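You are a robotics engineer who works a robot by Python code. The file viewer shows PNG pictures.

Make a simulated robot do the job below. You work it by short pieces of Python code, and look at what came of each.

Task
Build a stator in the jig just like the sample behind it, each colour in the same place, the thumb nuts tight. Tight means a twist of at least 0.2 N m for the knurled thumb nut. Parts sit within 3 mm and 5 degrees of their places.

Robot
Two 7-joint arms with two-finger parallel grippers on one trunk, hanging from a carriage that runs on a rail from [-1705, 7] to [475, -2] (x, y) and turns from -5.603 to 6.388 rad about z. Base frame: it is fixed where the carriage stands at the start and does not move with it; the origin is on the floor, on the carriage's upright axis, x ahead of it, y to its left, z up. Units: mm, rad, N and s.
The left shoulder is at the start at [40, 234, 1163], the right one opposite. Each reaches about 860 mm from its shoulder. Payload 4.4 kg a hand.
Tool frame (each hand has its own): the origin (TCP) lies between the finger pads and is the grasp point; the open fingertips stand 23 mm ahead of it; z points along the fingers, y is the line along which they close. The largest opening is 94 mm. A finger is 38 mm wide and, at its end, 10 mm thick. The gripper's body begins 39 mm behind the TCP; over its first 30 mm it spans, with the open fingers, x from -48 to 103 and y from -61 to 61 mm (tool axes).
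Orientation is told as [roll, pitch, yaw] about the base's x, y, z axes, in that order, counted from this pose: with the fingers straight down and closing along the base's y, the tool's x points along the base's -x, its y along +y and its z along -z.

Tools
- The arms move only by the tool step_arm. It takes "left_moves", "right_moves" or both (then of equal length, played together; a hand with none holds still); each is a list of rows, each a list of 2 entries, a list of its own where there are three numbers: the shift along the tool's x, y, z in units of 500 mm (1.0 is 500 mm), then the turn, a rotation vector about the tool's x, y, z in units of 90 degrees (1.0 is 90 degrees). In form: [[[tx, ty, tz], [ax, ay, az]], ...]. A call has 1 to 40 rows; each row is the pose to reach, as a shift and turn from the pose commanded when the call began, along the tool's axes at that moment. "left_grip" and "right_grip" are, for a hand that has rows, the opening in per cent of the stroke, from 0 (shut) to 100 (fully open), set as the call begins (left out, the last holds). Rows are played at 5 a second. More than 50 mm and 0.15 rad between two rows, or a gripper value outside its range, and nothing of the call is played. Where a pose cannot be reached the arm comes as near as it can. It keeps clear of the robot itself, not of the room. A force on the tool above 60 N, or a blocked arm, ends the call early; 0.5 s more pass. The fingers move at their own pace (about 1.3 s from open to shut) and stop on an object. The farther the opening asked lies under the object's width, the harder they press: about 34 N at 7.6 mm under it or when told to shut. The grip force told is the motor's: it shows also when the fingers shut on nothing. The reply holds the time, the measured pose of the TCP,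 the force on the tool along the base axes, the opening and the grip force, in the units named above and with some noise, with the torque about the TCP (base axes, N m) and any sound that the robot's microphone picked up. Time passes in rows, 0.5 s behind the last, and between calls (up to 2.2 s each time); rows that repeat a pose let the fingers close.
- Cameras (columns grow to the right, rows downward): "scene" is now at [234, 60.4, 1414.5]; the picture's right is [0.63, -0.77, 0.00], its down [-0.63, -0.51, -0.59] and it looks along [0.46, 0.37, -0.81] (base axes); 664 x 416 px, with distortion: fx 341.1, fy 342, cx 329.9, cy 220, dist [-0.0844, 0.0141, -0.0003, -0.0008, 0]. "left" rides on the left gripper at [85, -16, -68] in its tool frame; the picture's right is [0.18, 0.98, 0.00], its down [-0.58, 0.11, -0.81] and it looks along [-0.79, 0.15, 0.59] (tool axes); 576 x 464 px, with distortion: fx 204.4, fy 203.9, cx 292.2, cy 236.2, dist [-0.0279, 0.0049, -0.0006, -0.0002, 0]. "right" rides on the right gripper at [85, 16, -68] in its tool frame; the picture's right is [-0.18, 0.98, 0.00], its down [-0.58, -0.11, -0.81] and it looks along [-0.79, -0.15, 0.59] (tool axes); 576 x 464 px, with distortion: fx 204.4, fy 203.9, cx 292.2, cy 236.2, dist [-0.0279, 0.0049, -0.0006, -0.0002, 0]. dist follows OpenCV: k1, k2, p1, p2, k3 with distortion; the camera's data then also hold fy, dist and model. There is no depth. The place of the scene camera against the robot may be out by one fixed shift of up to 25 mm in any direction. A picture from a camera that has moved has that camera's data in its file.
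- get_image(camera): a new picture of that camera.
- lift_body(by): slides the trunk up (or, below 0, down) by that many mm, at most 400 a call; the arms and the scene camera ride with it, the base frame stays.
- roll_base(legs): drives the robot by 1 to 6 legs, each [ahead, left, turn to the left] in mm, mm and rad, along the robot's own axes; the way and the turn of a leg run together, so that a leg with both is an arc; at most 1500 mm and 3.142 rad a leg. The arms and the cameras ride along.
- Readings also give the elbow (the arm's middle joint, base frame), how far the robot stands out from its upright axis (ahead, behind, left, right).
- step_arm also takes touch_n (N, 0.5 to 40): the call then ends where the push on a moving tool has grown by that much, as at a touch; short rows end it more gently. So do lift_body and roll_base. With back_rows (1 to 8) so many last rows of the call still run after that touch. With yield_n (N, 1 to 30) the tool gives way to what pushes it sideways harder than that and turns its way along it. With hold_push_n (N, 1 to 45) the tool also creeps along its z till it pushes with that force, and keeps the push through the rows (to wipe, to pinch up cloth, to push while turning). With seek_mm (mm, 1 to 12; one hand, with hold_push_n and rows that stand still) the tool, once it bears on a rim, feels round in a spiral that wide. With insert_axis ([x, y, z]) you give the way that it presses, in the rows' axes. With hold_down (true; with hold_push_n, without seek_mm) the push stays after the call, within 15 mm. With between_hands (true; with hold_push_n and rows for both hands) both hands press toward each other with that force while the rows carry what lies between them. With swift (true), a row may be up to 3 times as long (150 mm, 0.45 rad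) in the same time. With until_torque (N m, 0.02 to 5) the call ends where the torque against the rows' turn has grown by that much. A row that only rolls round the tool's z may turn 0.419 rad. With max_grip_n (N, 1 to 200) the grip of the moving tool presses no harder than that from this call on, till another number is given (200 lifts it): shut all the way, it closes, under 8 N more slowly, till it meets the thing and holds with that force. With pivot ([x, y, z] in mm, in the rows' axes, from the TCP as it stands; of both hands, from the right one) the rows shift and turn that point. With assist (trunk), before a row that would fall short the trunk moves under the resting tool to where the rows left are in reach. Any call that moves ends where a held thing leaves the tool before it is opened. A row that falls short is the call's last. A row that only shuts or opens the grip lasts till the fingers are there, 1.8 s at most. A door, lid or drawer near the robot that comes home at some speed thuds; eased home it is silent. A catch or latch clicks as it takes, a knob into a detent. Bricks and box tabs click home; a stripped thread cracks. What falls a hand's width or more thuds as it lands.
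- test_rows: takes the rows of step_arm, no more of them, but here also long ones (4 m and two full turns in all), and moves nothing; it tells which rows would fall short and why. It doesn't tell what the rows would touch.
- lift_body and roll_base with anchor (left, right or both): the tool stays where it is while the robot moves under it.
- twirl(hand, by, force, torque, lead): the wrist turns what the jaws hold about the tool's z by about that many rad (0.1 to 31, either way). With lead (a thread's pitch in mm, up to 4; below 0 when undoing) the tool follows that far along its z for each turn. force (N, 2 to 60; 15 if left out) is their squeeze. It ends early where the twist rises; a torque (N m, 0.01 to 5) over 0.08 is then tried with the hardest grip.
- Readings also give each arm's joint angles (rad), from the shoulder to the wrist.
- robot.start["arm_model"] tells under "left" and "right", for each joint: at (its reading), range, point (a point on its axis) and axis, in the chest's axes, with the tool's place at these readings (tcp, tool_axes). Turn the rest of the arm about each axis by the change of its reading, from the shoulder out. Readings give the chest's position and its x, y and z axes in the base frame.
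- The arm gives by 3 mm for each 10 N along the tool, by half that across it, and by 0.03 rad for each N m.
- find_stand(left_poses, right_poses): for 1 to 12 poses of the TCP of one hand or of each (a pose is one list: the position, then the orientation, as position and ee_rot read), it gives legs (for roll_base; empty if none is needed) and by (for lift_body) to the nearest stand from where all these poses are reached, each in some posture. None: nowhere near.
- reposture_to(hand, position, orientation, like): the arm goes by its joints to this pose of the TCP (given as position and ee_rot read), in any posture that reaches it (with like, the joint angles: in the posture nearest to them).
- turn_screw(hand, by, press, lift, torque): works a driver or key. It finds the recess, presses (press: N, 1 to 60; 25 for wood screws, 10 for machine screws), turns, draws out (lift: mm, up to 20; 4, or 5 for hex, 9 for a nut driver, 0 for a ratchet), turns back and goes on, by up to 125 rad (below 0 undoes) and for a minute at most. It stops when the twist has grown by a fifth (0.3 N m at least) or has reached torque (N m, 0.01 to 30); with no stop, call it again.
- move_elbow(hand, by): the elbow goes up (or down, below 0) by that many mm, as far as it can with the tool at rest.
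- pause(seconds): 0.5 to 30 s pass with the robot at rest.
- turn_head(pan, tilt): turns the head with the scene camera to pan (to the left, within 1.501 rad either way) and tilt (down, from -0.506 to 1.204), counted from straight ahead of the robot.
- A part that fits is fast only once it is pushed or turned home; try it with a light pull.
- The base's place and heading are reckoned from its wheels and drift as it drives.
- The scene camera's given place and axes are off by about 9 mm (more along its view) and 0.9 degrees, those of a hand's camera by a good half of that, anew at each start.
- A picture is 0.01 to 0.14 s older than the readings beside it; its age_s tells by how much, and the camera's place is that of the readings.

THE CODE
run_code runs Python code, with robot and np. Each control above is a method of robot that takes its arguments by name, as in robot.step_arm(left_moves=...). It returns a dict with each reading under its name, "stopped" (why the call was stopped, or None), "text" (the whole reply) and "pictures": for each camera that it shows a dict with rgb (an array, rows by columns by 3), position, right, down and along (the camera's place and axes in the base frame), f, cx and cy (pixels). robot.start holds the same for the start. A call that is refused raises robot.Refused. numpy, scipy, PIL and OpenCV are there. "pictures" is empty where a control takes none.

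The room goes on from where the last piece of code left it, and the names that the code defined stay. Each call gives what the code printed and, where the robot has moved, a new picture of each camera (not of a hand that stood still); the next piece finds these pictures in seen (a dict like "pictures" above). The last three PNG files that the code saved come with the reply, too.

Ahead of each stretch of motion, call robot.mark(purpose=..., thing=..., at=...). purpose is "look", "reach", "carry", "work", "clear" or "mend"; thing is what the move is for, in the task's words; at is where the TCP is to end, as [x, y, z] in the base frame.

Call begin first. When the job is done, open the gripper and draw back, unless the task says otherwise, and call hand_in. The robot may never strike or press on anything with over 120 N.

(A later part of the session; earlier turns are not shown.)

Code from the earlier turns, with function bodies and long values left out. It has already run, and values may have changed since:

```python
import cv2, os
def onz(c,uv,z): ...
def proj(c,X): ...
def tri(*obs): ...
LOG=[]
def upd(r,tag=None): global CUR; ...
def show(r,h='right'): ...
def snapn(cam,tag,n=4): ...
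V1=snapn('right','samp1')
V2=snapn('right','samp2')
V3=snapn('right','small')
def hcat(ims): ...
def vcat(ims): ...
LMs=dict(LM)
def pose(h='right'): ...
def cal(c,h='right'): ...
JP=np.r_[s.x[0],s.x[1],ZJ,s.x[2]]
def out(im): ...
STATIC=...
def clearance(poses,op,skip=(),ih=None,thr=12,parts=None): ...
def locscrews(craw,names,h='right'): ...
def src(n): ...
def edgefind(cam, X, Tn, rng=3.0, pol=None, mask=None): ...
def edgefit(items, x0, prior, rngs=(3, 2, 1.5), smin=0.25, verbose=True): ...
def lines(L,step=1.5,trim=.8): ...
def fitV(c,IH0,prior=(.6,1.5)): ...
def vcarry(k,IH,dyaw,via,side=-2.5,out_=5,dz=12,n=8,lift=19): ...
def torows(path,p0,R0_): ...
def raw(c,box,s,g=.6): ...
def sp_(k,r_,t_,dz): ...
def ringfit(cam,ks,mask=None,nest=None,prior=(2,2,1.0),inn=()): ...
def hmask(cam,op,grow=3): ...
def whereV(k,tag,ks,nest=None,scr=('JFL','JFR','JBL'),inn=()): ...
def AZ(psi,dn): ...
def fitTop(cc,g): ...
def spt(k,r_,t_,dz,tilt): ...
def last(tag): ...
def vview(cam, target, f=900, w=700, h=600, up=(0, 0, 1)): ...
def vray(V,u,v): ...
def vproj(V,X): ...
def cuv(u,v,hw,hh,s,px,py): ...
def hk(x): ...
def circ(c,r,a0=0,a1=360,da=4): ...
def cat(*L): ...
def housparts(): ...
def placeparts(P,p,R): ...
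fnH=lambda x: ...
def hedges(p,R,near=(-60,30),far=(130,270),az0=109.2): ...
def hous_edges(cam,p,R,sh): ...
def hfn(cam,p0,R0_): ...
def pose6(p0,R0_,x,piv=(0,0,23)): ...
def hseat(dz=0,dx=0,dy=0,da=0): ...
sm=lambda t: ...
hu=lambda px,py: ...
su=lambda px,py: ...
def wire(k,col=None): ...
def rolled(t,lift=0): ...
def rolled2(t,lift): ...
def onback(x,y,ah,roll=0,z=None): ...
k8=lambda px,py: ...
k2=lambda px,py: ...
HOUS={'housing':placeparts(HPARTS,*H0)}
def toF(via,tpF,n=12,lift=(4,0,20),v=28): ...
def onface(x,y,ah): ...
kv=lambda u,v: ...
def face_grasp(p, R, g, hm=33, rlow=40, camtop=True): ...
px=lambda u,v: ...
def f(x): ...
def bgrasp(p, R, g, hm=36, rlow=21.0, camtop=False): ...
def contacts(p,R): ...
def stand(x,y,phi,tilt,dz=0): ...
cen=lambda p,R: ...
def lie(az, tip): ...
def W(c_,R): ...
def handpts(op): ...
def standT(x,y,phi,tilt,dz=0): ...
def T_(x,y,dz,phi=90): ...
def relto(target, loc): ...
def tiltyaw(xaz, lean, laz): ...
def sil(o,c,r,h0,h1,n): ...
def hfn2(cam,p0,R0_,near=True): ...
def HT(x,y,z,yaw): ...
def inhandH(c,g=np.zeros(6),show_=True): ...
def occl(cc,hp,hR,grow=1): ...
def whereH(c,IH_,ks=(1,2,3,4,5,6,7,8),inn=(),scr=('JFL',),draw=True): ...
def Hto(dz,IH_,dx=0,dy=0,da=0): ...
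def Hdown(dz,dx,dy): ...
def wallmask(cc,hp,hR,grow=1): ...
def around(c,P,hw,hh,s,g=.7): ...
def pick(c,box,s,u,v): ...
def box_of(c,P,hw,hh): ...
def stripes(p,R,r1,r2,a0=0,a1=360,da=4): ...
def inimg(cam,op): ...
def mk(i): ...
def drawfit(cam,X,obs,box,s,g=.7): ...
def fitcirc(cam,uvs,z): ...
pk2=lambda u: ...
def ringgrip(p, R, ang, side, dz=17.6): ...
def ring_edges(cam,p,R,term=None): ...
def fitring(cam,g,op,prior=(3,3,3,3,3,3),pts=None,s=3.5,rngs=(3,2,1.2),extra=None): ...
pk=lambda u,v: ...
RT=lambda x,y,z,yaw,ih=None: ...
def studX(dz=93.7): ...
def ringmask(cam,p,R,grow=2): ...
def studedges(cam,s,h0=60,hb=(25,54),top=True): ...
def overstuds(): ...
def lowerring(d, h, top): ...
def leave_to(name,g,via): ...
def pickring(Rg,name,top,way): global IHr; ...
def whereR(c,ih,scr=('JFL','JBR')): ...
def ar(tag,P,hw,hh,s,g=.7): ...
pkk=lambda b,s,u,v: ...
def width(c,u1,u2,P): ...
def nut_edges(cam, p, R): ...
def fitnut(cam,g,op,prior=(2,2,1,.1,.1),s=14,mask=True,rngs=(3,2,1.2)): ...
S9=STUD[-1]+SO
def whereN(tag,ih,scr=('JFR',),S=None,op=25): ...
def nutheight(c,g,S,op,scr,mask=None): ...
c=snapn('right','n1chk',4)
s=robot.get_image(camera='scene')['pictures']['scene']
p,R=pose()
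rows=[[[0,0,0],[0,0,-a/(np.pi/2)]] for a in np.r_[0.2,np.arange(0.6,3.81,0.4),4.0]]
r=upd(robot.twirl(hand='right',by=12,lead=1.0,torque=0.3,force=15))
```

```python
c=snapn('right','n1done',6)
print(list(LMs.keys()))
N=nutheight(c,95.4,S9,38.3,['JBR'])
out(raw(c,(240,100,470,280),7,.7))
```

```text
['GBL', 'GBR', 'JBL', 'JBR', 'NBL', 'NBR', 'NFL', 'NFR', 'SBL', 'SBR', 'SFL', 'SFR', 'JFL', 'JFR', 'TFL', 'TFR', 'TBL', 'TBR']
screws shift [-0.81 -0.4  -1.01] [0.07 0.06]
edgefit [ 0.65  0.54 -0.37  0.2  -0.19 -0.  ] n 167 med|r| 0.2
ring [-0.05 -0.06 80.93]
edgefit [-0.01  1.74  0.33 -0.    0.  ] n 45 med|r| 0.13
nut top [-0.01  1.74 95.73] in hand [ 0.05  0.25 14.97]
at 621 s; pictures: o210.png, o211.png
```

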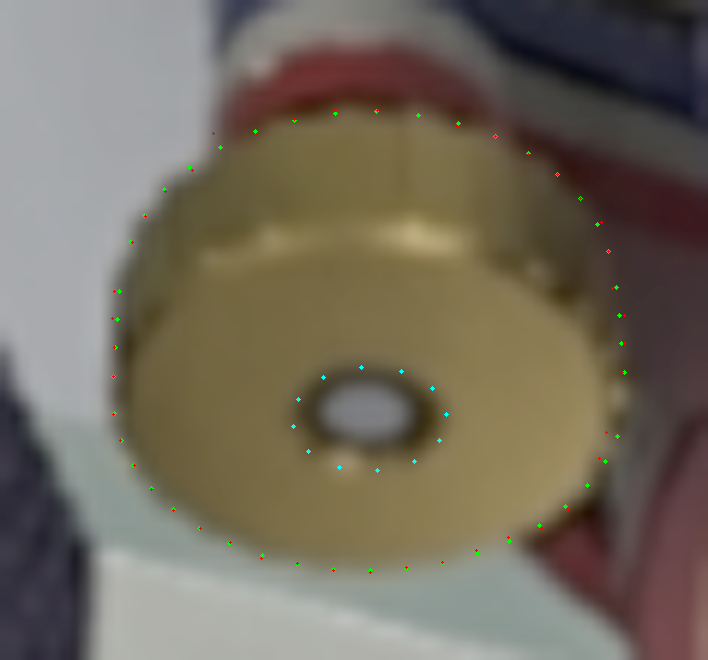

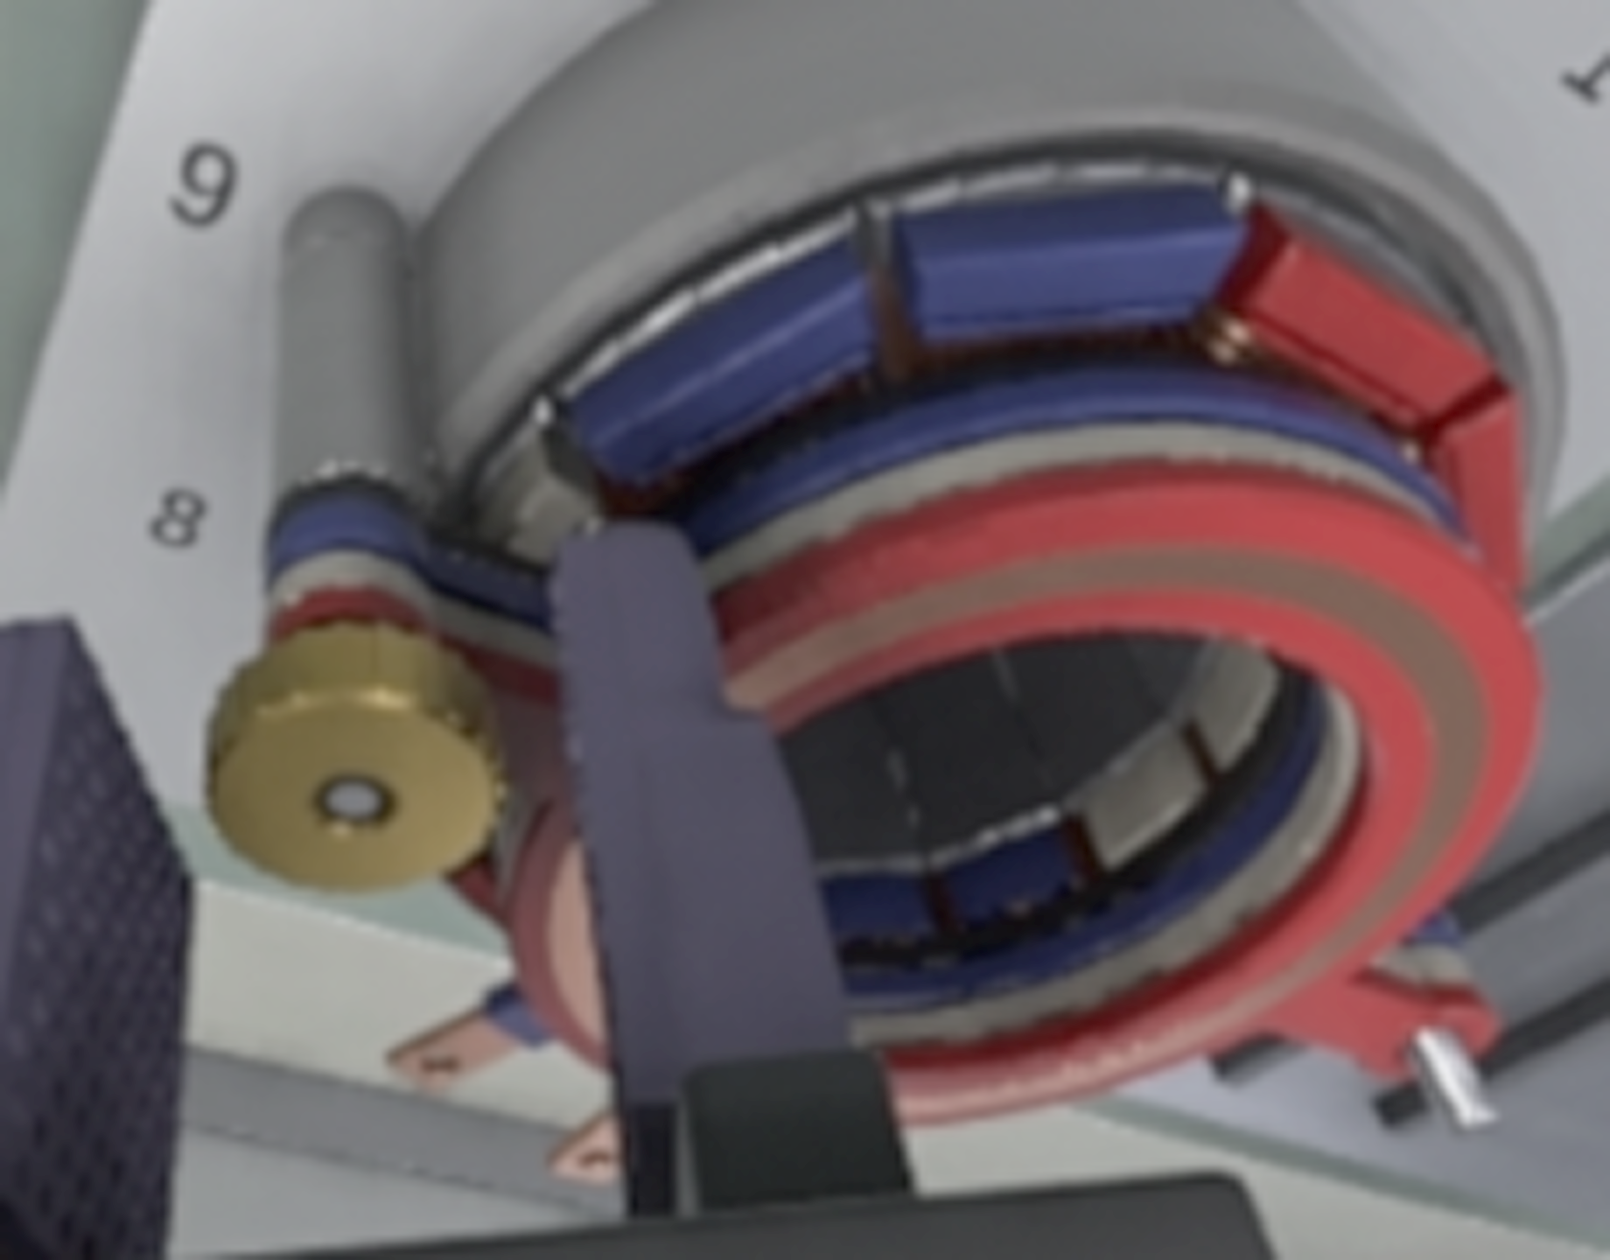

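```python
for n,v in {**STATIC,**HOUS}.items():
    for q in v: print(n,np.round(q['V'].min(0),1),np.round(q['V'].max(0),1))
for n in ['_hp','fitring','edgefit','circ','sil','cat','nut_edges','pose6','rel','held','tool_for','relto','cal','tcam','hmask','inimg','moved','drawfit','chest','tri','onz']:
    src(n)
print(type(V1),[ (i,l['tag']) for i,l in enumerate(LOG) if l['cam']=='right'][-60:])
```

```text
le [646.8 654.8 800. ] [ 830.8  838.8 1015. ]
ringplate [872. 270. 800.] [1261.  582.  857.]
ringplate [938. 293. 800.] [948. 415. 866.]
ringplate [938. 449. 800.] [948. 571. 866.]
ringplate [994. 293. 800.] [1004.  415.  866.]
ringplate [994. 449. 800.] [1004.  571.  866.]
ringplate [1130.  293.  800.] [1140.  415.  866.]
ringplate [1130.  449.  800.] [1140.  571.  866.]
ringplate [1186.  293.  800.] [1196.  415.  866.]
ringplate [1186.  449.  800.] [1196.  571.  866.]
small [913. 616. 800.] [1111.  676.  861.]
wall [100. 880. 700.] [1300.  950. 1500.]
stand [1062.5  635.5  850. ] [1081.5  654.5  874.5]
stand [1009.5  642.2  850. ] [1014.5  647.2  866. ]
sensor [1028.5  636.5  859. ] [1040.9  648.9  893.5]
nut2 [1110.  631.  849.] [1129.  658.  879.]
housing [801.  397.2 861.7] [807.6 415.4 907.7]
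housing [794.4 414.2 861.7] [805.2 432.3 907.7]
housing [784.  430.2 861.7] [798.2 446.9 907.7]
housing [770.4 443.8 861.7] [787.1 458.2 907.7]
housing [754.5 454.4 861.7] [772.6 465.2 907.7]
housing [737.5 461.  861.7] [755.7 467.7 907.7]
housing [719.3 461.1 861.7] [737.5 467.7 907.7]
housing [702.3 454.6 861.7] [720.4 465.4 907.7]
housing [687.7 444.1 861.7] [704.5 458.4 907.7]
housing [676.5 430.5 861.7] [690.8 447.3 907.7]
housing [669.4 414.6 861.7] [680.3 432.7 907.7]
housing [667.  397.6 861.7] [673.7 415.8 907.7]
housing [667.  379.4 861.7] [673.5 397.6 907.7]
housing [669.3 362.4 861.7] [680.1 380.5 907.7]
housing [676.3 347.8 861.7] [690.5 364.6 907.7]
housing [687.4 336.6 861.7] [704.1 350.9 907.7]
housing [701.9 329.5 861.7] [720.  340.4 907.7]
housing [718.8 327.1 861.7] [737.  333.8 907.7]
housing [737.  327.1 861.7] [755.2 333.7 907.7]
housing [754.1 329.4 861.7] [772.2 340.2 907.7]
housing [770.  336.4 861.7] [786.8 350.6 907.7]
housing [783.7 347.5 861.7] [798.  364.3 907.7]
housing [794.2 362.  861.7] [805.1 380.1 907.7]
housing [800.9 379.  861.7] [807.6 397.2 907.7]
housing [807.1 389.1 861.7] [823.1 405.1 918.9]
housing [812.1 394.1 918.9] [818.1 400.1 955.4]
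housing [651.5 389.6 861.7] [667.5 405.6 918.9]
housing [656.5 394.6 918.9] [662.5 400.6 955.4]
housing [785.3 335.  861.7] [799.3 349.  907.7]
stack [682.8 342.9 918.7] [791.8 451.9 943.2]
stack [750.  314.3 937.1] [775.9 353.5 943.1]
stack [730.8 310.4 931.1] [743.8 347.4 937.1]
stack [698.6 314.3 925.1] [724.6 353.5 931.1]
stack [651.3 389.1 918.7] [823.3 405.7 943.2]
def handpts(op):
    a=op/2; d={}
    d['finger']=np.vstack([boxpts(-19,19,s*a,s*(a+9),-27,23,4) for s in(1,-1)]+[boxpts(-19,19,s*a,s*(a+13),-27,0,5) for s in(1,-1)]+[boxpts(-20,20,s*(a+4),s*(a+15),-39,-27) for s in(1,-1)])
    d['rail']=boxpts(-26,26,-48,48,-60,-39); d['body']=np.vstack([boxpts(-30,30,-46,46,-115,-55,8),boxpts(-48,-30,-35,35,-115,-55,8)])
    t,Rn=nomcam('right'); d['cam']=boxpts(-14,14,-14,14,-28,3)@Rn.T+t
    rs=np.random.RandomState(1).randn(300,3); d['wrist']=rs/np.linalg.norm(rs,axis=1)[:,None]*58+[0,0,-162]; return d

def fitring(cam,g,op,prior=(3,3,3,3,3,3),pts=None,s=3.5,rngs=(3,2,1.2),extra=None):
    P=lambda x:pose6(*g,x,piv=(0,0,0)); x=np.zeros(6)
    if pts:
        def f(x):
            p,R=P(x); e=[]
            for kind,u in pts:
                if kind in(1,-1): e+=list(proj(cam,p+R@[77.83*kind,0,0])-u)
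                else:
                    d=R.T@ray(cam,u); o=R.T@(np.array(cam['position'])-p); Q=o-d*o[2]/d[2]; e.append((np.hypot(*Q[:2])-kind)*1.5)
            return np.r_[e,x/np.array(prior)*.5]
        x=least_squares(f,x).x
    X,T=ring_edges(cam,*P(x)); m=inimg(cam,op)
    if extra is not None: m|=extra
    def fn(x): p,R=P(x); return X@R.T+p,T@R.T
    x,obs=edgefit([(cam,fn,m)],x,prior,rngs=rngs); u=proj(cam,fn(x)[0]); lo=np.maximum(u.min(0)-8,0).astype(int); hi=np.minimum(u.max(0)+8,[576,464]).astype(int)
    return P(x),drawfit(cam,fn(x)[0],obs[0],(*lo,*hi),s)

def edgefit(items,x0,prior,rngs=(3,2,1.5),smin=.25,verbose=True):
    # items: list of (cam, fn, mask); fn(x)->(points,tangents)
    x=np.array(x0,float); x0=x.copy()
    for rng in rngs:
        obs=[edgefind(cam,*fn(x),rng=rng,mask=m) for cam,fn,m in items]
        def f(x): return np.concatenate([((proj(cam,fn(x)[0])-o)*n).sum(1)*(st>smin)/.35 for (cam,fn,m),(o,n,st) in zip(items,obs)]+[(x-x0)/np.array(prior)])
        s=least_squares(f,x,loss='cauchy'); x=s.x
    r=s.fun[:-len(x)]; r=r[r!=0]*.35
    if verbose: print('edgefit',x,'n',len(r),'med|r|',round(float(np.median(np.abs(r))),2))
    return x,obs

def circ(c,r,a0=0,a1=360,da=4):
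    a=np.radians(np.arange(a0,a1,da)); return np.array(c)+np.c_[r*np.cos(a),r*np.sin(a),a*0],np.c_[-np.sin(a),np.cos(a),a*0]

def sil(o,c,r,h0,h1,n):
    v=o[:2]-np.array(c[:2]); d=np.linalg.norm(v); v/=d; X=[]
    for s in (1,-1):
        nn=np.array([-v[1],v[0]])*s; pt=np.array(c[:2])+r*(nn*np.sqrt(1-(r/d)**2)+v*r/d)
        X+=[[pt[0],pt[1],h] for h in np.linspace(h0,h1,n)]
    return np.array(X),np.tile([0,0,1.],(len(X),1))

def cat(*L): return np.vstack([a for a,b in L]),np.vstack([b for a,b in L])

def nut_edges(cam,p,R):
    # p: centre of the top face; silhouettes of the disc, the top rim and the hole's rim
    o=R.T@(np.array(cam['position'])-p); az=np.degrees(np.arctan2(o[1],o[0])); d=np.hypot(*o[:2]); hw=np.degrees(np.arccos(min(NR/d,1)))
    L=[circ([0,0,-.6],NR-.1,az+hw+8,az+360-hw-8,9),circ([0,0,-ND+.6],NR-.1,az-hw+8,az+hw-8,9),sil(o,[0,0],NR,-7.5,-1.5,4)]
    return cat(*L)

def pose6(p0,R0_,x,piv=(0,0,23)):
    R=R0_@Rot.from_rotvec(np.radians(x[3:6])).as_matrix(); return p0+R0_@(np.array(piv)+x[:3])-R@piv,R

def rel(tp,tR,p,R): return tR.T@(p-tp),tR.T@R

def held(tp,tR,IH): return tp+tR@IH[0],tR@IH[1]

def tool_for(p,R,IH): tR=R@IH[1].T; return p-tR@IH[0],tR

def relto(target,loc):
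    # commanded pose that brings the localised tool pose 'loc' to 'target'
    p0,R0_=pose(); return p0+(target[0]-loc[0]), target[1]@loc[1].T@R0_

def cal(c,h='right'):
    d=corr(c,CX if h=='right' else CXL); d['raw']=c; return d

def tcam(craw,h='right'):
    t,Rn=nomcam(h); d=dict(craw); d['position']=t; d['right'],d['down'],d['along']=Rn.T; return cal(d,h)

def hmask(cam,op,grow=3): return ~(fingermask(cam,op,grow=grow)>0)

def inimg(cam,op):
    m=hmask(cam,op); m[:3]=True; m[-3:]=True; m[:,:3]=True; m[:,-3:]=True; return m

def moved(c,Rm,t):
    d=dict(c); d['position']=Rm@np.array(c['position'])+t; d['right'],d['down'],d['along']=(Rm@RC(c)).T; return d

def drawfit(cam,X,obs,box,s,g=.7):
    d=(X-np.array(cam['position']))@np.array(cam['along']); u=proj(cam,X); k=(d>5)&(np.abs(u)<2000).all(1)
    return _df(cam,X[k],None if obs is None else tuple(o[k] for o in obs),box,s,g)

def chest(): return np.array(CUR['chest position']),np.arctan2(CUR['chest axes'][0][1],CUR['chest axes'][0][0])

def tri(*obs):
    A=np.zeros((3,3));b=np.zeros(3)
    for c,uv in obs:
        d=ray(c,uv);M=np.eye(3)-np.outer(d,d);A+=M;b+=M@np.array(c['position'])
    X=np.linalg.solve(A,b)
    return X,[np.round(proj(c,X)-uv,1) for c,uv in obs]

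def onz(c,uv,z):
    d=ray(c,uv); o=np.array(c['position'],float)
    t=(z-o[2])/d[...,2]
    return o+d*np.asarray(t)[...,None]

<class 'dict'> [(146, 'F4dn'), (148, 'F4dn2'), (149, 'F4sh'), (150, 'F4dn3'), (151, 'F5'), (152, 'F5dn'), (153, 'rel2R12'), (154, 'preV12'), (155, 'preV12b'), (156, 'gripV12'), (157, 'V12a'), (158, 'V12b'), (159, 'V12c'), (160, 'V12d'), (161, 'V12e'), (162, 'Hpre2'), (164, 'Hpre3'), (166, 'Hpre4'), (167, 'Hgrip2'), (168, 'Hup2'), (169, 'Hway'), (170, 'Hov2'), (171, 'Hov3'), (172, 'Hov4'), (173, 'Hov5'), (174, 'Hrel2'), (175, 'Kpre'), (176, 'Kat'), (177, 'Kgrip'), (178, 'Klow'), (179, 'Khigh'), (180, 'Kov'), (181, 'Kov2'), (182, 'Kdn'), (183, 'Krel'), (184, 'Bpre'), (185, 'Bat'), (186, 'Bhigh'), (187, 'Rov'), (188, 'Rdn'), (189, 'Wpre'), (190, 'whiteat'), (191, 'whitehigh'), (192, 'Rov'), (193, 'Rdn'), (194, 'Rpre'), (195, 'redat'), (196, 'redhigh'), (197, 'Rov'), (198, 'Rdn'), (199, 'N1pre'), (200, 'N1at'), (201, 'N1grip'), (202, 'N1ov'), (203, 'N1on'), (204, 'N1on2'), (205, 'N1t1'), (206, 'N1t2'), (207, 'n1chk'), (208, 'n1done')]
at 621 s; pictures: none, as the robot has not moved
```

```python
B0=np.array([792.3,342,907.7])
ims=[]
for i,l in enumerate(LOG):
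    if l['cam']!='right' or i<174: continue
    cc=cal(l['pic']); 
    for nm,P in (('boss',B0),('sens',np.array([1034.7,642.7,880]))):
        u=proj(cc,P); d=(P-np.array(cc['position']))
        if d@np.array(cc['along'])>0 and 10<u[0]<566 and 10<u[1]<270: print(i,l['tag'],nm,np.round(u),round(np.linalg.norm(d)),np.round(-d))
print([k for k in V1], V1['position'],V2['position'],V3['position'])
```

```text
174 Hrel2 boss [467. 220.] 214 [-115.  147.  106.]
180 Kov boss [344. 212.] 228 [-140.  100.  150.]
181 Kov2 boss [345. 218.] 222 [-139.  100.  140.]
182 Kdn boss [352. 247.] 201 [-140.   99.  105.]
183 Krel boss [352. 247.] 201 [-139.   99.  105.]
186 Bhigh boss [64. 58.] 206 [109.  82. 154.]
187 Rov boss [358. 214.] 223 [-129.  112.  143.]
188 Rdn boss [364. 241.] 206 [-130.  115.  111.]
192 Rov boss [359. 212.] 224 [-130.  112.  144.]
193 Rdn boss [364. 235.] 208 [-130.  113.  116.]
196 redhigh boss [114. 183.] 260 [102. 183. 154.]
197 Rov boss [359. 212.] 225 [-129.  115.  145.]
198 Rdn boss [362. 229.] 212 [-129.  115.  123.]
199 N1pre sens [250. 254.] 200 [-168.  -34.  103.]
202 N1ov boss [110. 141.] 230 [-164.  -33.  157.]
203 N1on boss [100. 148.] 223 [-165.  -32.  147.]
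204 N1on2 boss [100. 147.] 223 [-165.  -31.  147.]
208 n1done boss [375. 244.] 259 [-172.  140.  133.]
['position', 'right', 'down', 'along', 'f', 'cx', 'cy', 'fy', 'dist', 'model', 'age_s', 'rgb'] [ 610.9  654.4 1136. ] [ 882.6  632.7 1129.8] [1002.8  545.7 1053.2]
at 621 s; pictures: none, as the robot has not moved
```

```python
out(vcat([hcat([ar(LOG[i]['pic'],B0,35,35,8) for i in (174,186,196)]),hcat([ar(LOG[i]['pic'],B0,35,35,8) for i in (202,203,198)])]))
def cr(V,P,hw,hh,s):
    u=proj(V,np.array(P,float)).round().astype(int); bx=(max(u[0]-hw,0),max(u[1]-hh,0),min(u[0]+hw,576),min(u[1]+hh,464)); print(bx); return raw(V,bx,s,.7)
out(hcat([cr(V2,[792.5,692.8,985],40,40,10),cr(V3,[792.5,692.8,985],40,40,10)]))
out(vcat([cr(V3,[1075,643,870],70,45,10),ar('N1pre',[1075,643,870],50,30,14)]))
```

```text
(np.int64(432), np.int64(185), np.int64(502), np.int64(255)) 8
 (np.int64(29), np.int64(23), np.int64(99), np.int64(93)) 8
 (np.int64(79), np.int64(148), np.int64(149), np.int64(218)) 8
 (np.int64(75), np.int64(106), np.int64(145), np.int64(176)) 8
 (np.int64(65), np.int64(113), np.int64(135), np.int64(183)) 8
 (np.int64(327), np.int64(194), np.int64(397), np.int64(264)) 8
(np.int64(289), np.int64(129), np.int64(369), np.int64(209))
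(np.int64(619), np.int64(210), 576, np.int64(290))
Traceback (most recent call last):
  File "code319", line 4, in <module>
    out(hcat([cr(V2,[792.5,692.8,985],40,40,10),cr(V3,[792.5,692.8,985],40,40,10)]))
                                                ~~^^^^^^^^^^^^^^^^^^^^^^^^^^^^^^^
  File "code319", line 3, in cr
    u=proj(V,np.array(P,float)).round().astype(int); bx=(max(u[0]-hw,0),max(u[1]-hh,0),min(u[0]+hw,576),min(u[1]+hh,464)); print(bx); return raw(V,bx,s,.7)
                                                                                                                                             ~~~^^^^^^^^^^^
  File "code150", line 4, in raw
    def raw(c,box,s,g=.6): return gam(cv2.resize(c['rgb'][box[1]:box[3],box[0]:box[2]],None,fx=s,fy=s,interpolation=cv2.INTER_CUBIC),g)
                                      ~~~~~~~~~~^^^^^^^^^^^^^^^^^^^^^^^^^^^^^^^^^^^^^^^^^^^^^^^^^^^^^^^^^^^^^^^^^^^^^^^^^^^^^^^^^^^^
cv2.error: OpenCV(4.12.0) /io/opencv/modules/imgproc/src/resize.cpp:4208: error: (-215:Assertion failed) !ssize.empty() in function 'resize'
at 621 s; pictures: o212.png
```

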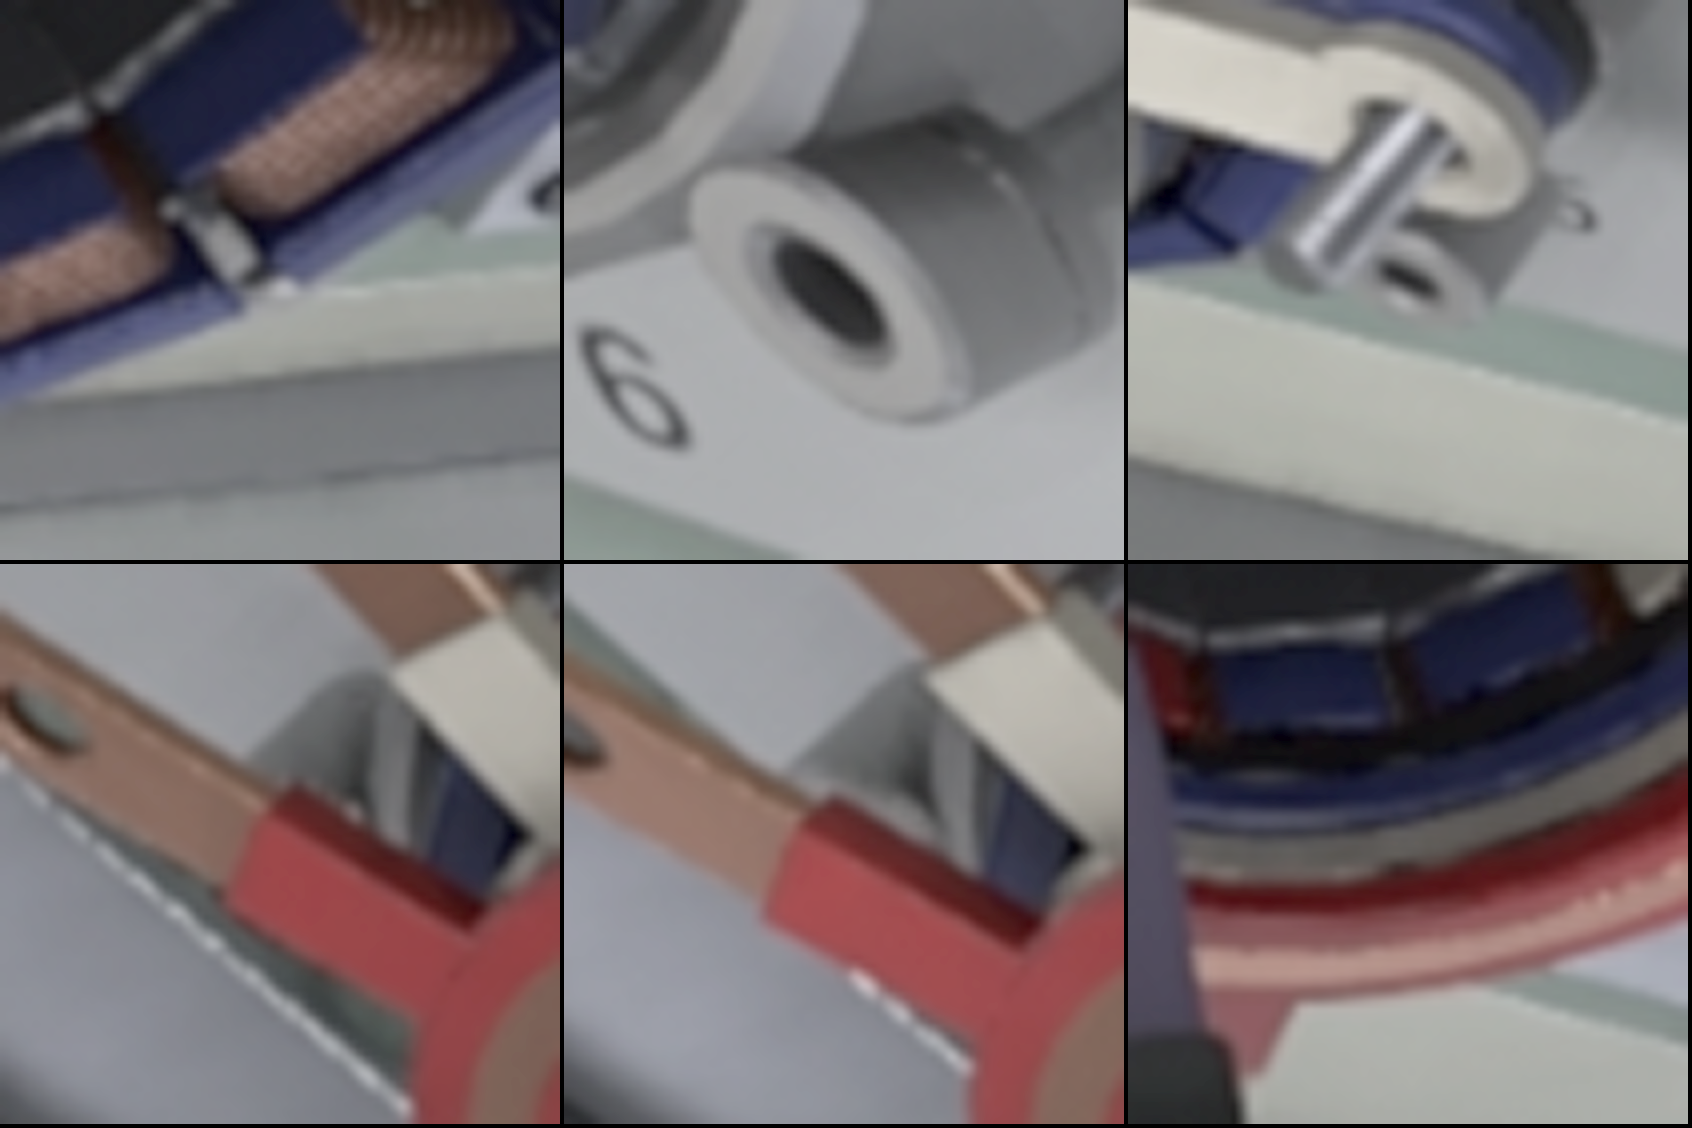

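```python
out(hcat([cr(V1,[792.5,692.8,985],40,40,10),cr(V2,[792.5,692.8,985],40,40,10)]))
out(vcat([cr(V3,[1075,643,870],70,45,10),ar('N1pre',[1075,643,870],50,30,14)]))
out(hcat([LOG[186]['pic']['rgb'],LOG[196]['pic']['rgb'],V3['rgb']]))
```

```text
(np.int64(218), np.int64(183), np.int64(298), np.int64(263))
(np.int64(289), np.int64(129), np.int64(369), np.int64(209))
(np.int64(168), np.int64(105), np.int64(308), np.int64(195))
N1pre (np.int64(192), np.int64(233), np.int64(292), np.int64(293)) 14
at 621 s; pictures: o213.png, o214.png, o215.png
```

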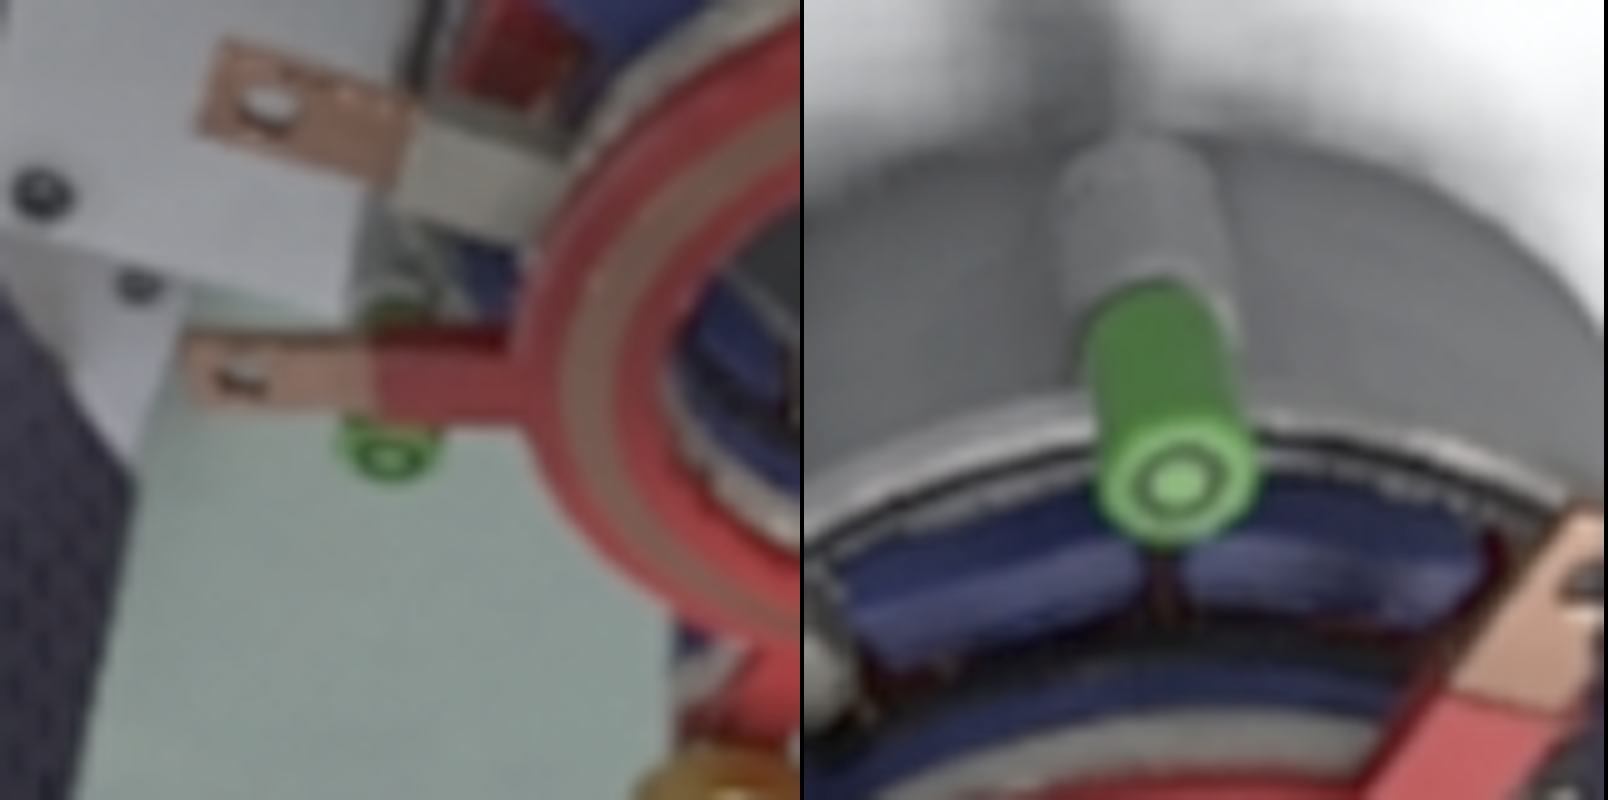

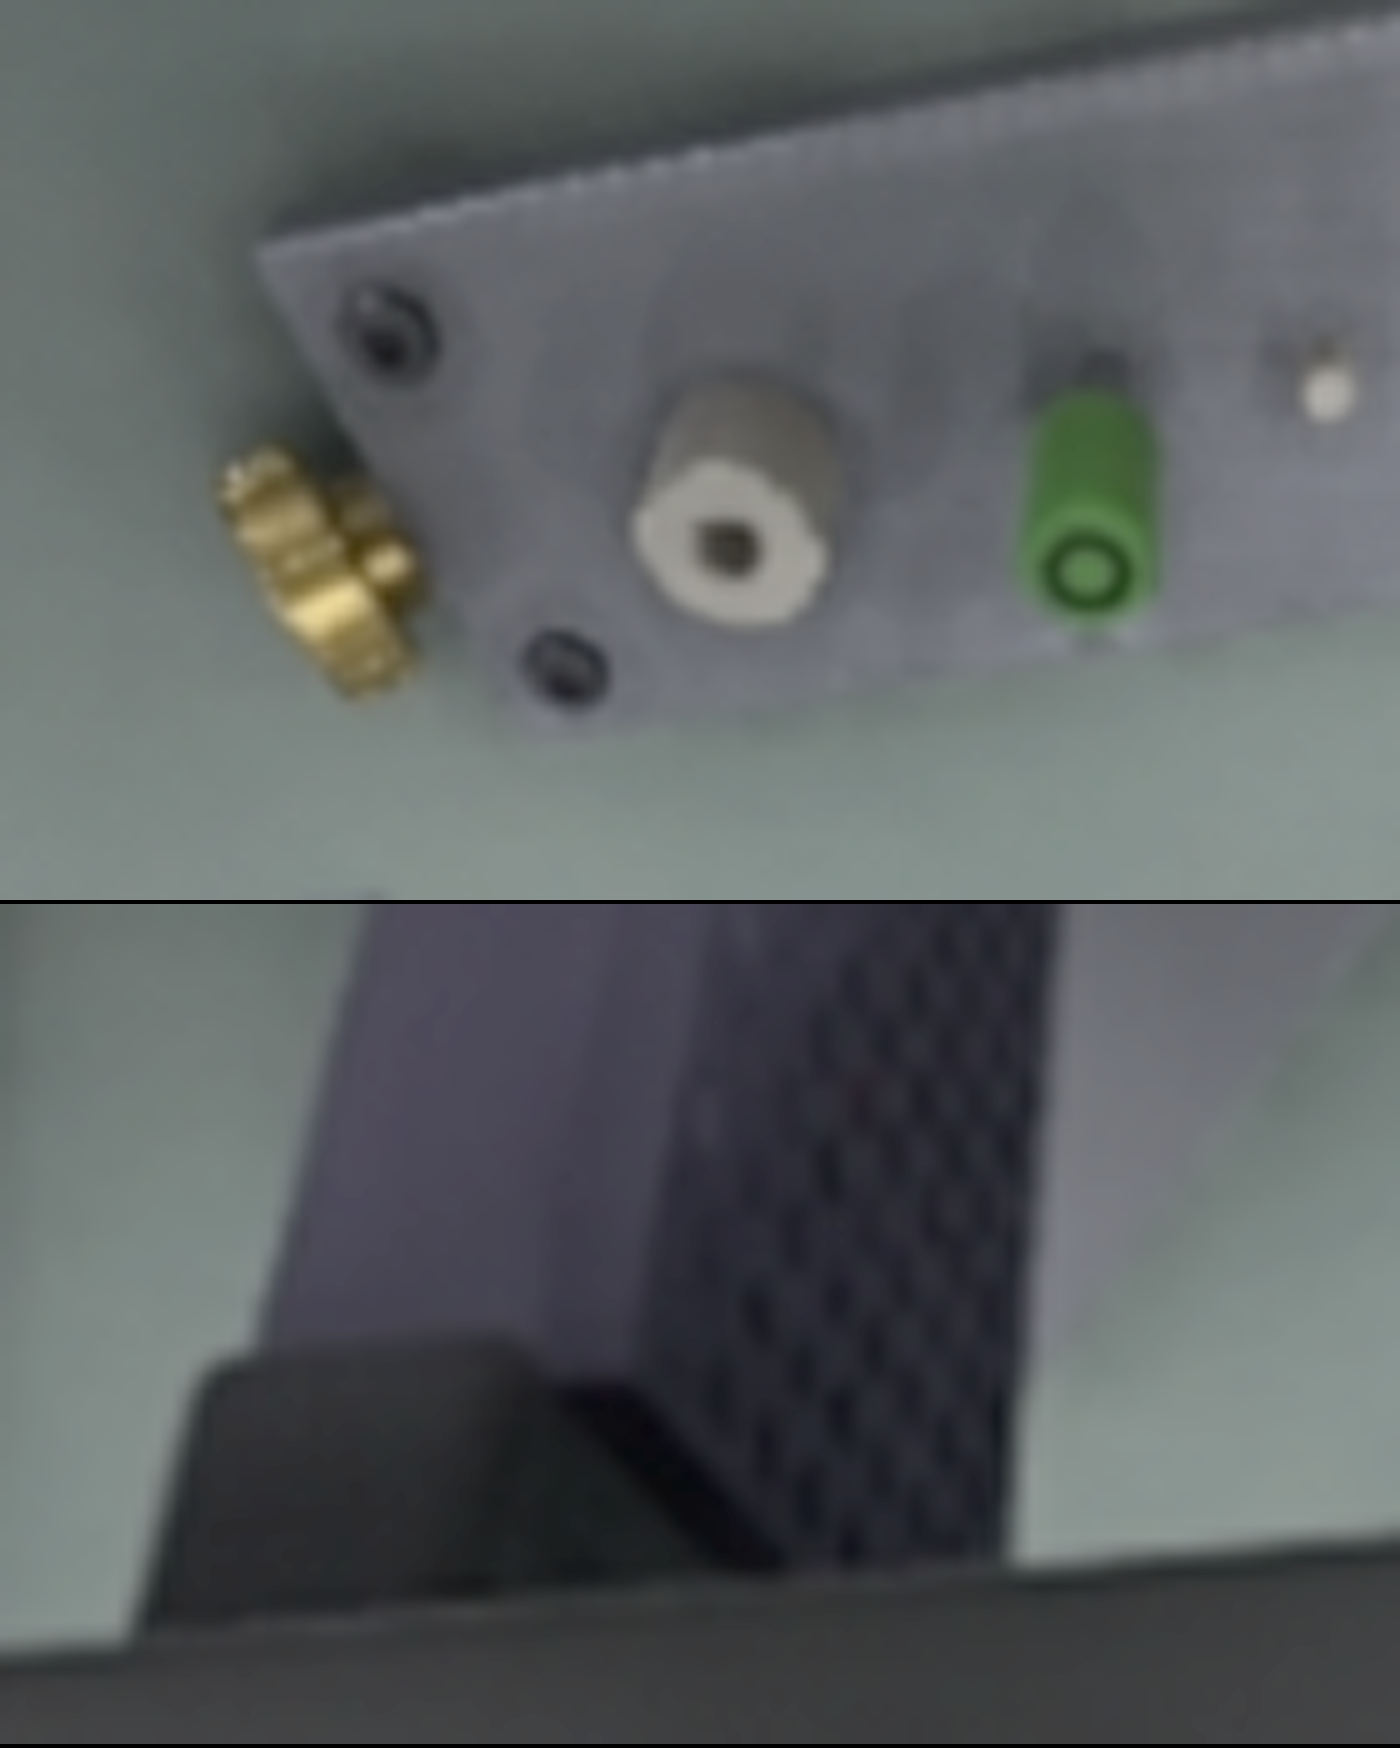

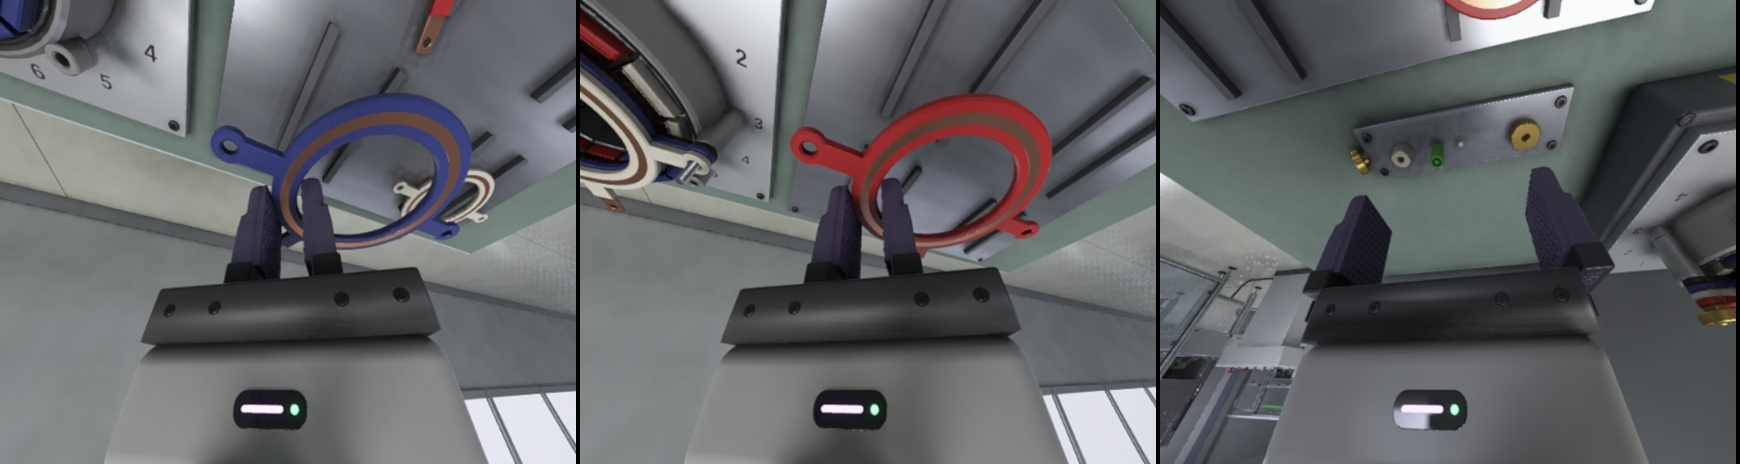

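```python
c1=cal(locscrews(LOG[186]['pic'],['JFR'])); c2=cal(locscrews(LOG[196]['pic'],['JFR']))
def un(px,py,x0,y0,s): return np.array([x0+(px+.5)/s-.5,y0+(py+.5)/s-.5])
u1=un(826-564,295,29,23,8); u2=un(1404-1128,278,79,148,8)
print(tri((c1,u1),(c2,u2)))
for z in (906,907,908,909): print(z,onz(c1,u1,z)-JP[:3],onz(c2,u2,z)-JP[:3])
def bossfit(cs,x0,prior=(3,3,1,2,1)):
    def fn(x): return cat(circ(x[:3],x[3],0,360,10),circ(x[:3],x[4],0,360,20))
    x,obs=edgefit([(c,fn,None) for c in cs],x0,prior,rngs=(2,1.5,1.2)); ims=[]
    for c,o in zip(cs,obs):
        u=proj(c,x[:3]).round().astype(int); ims.append(drawfit(c,fn(x)[0],o,(u[0]-28,u[1]-28,u[0]+28,u[1]+28),14))
    out(hcat(ims)); return x
Xb=tri((c1,u1),(c2,u2))[0]
x=bossfit([c1,c2],np.r_[Xb,7.5,3.2]); print(x[:3]-JP[:3],np.hypot(*(x[:2]-JP[:2])))
```

```text
screws shift [ 0.56 -1.1   0.53] [-0.01 -0.1 ]
screws shift [ 1.02  0.04 -0.33] [-0.11  0.01]
(array([789.65, 341.41, 906.64]), [array([-0.2, -0. ]), array([ 0.1, -0. ])])
906 [ 52.02 -56.3   44.29] [ 51.87 -56.79  44.29]
907 [ 52.74 -55.76  45.29] [ 52.54 -55.61  45.29]
908 [ 53.46 -55.22  46.29] [ 53.21 -54.43  46.29]
909 [ 54.18 -54.68  47.29] [ 53.88 -53.25  47.29]
edgefit [789.88 341.45 906.4    8.04   2.96] n 101 med|r| 0.21
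[ 52.63 -55.94  44.69] 76.80122366189835
at 621 s; pictures: o216.png
```

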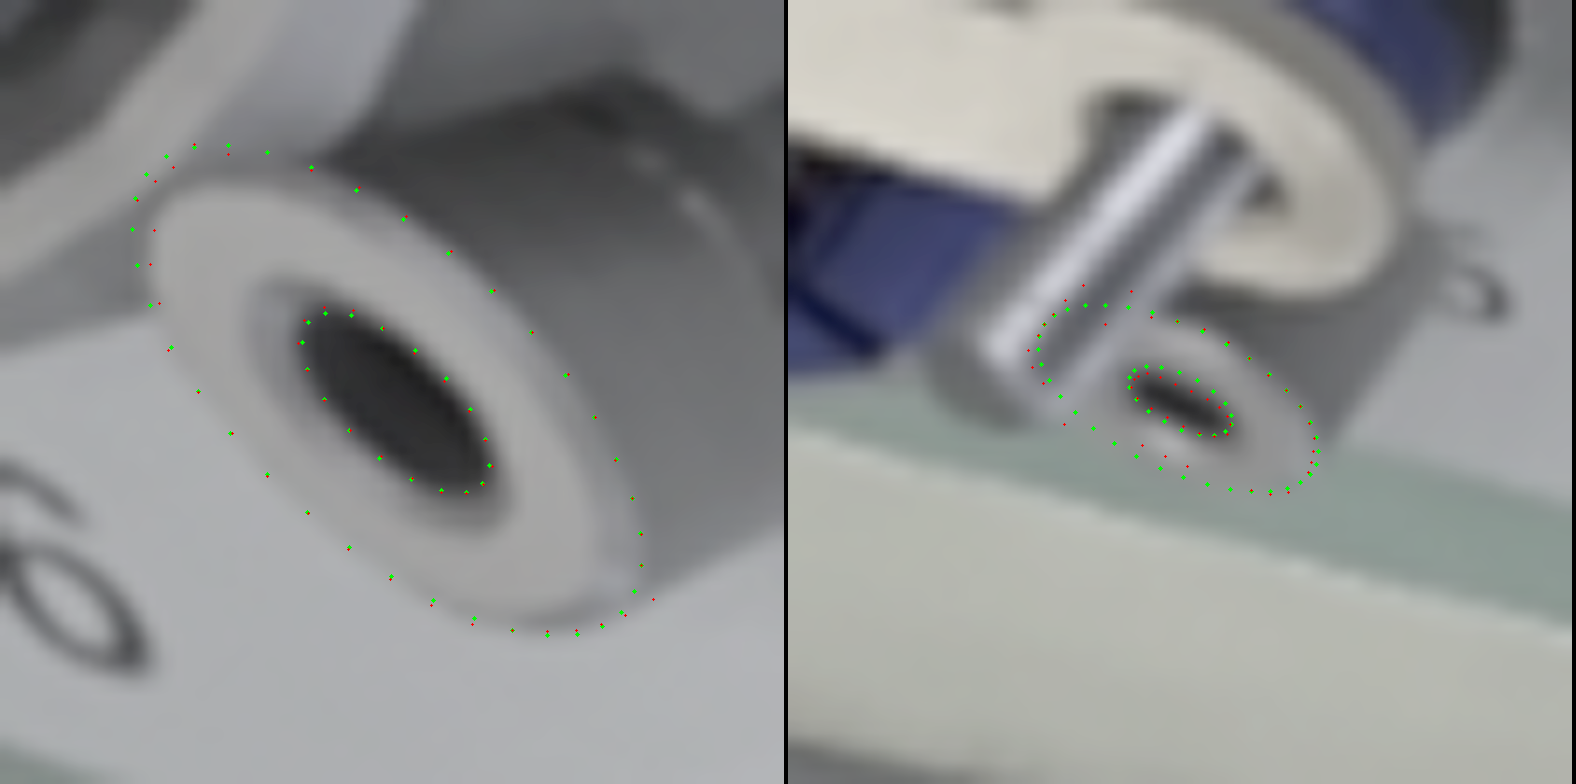

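```python
BOSS=JP[:3]+[53.3,-55.3,46]
SEN=np.array([1034.7,642.7,893.2])
import io,contextlib
def quiet(f,*a,**k):
    with contextlib.redirect_stdout(io.StringIO()): return f(*a,**k)
for az in (45,55,65,35,-35,-45,-25):
    for xo in (0,-6,-9):
        R=tiltyaw(az,0,0); p=BOSS+[0,0,20.3]-R@np.array([xo,0,12.3])
        res=quiet(clearance,[(p+[0,0,d],R) for d in (0,6,12,20)],18,thr=9)
        print(az,xo,res)
```

```text
45 0 {('finger', 'stack'): (-2.8, 0), ('finger', 'p5'): (-1.7, 0), ('finger', 'p4'): (-1.7, 0)}
45 -6 {('finger', 'stack'): (0.7, 0), ('finger', 'p5'): (-1.7, 0), ('finger', 'p4'): (-1.7, 0)}
45 -9 {('finger', 'stack'): (0.4, 0), ('finger', 'p5'): (-1.7, 0), ('finger', 'p3'): (8.2, 0), ('finger', 'p4'): (-1.7, 0)}
55 0 {('finger', 'stack'): (-2.9, 1), ('finger', 'p5'): (-1.7, 0), ('finger', 'p4'): (-1.6, 0)}
55 -6 {('finger', 'stack'): (-0.7, 0), ('finger', 'p5'): (-1.7, 0), ('finger', 'p4'): (-1.7, 0)}
55 -9 {('finger', 'stack'): (-0.3, 0), ('finger', 'p5'): (-1.7, 0), ('finger', 'p3'): (8.2, 0), ('finger', 'p4'): (-1.7, 0)}
65 0 {('finger', 'stack'): (-2.9, 0), ('finger', 'p5'): (-1.7, 0), ('finger', 'p4'): (-1.7, 0)}
65 -6 {('finger', 'stack'): (-2.9, 0), ('finger', 'p5'): (-1.7, 0), ('finger', 'p4'): (-1.7, 0)}
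65 -9 {('finger', 'stack'): (-2.9, 0), ('finger', 'p5'): (-1.7, 0), ('finger', 'p4'): (-1.7, 0)}
35 0 {('finger', 'stack'): (-1.3, 0), ('finger', 'p5'): (-1.7, 0), ('finger', 'p4'): (-1.7, 0)}
35 -6 {('finger', 'stack'): (0.3, 0), ('finger', 'p5'): (-1.7, 0), ('finger', 'p4'): (-1.7, 0)}
35 -9 {('finger', 'stack'): (0.2, 0), ('finger', 'p5'): (-1.6, 0), ('finger', 'p3'): (8.2, 0), ('finger', 'p4'): (-1.7, 0)}
-35 0 {('finger', 'stack'): (-2.9, 1), ('finger', 'p5'): (-1.2, 0), ('finger', 'p4'): (-1.7, 0)}
-35 -6 {('finger', 'stack'): (-2.8, 0), ('finger', 'p5'): (4.2, 0), ('finger', 'p4'): (-0.6, 0)}
-35 -9 {('finger', 'stack'): (-1.7, 0), ('finger', 'p5'): (7.0, 1), ('finger', 'p4'): (2.4, 0)}
-45 0 {('finger', 'stack'): (-2.8, 0), ('finger', 'p5'): (-1.7, 0), ('finger', 'p4'): (-1.7, 0)}
-45 -6 {('finger', 'stack'): (-2.8, 0), ('finger', 'p5'): (2.0, 0), ('finger', 'p4'): (1.3, 0)}
-45 -9 {('finger', 'stack'): (-2.0, 0), ('finger', 'p5'): (4.9, 1), ('finger', 'p4'): (4.2, 0)}
-25 0 {('finger', 'stack'): (-2.9, 1), ('finger', 'p5'): (1.8, 0), ('finger', 'p4'): (-1.7, 0)}
-25 -6 {('finger', 'stack'): (-2.8, 0), ('finger', 'p5'): (5.3, 0), ('finger', 'p4'): (-1.7, 0)}
-25 -9 {('finger', 'stack'): (-0.7, 0), ('finger', 'p5'): (6.5, 0), ('finger', 'p4'): (-0.0, 0)}
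at 621 s; pictures: none, as the robot has not moved
```

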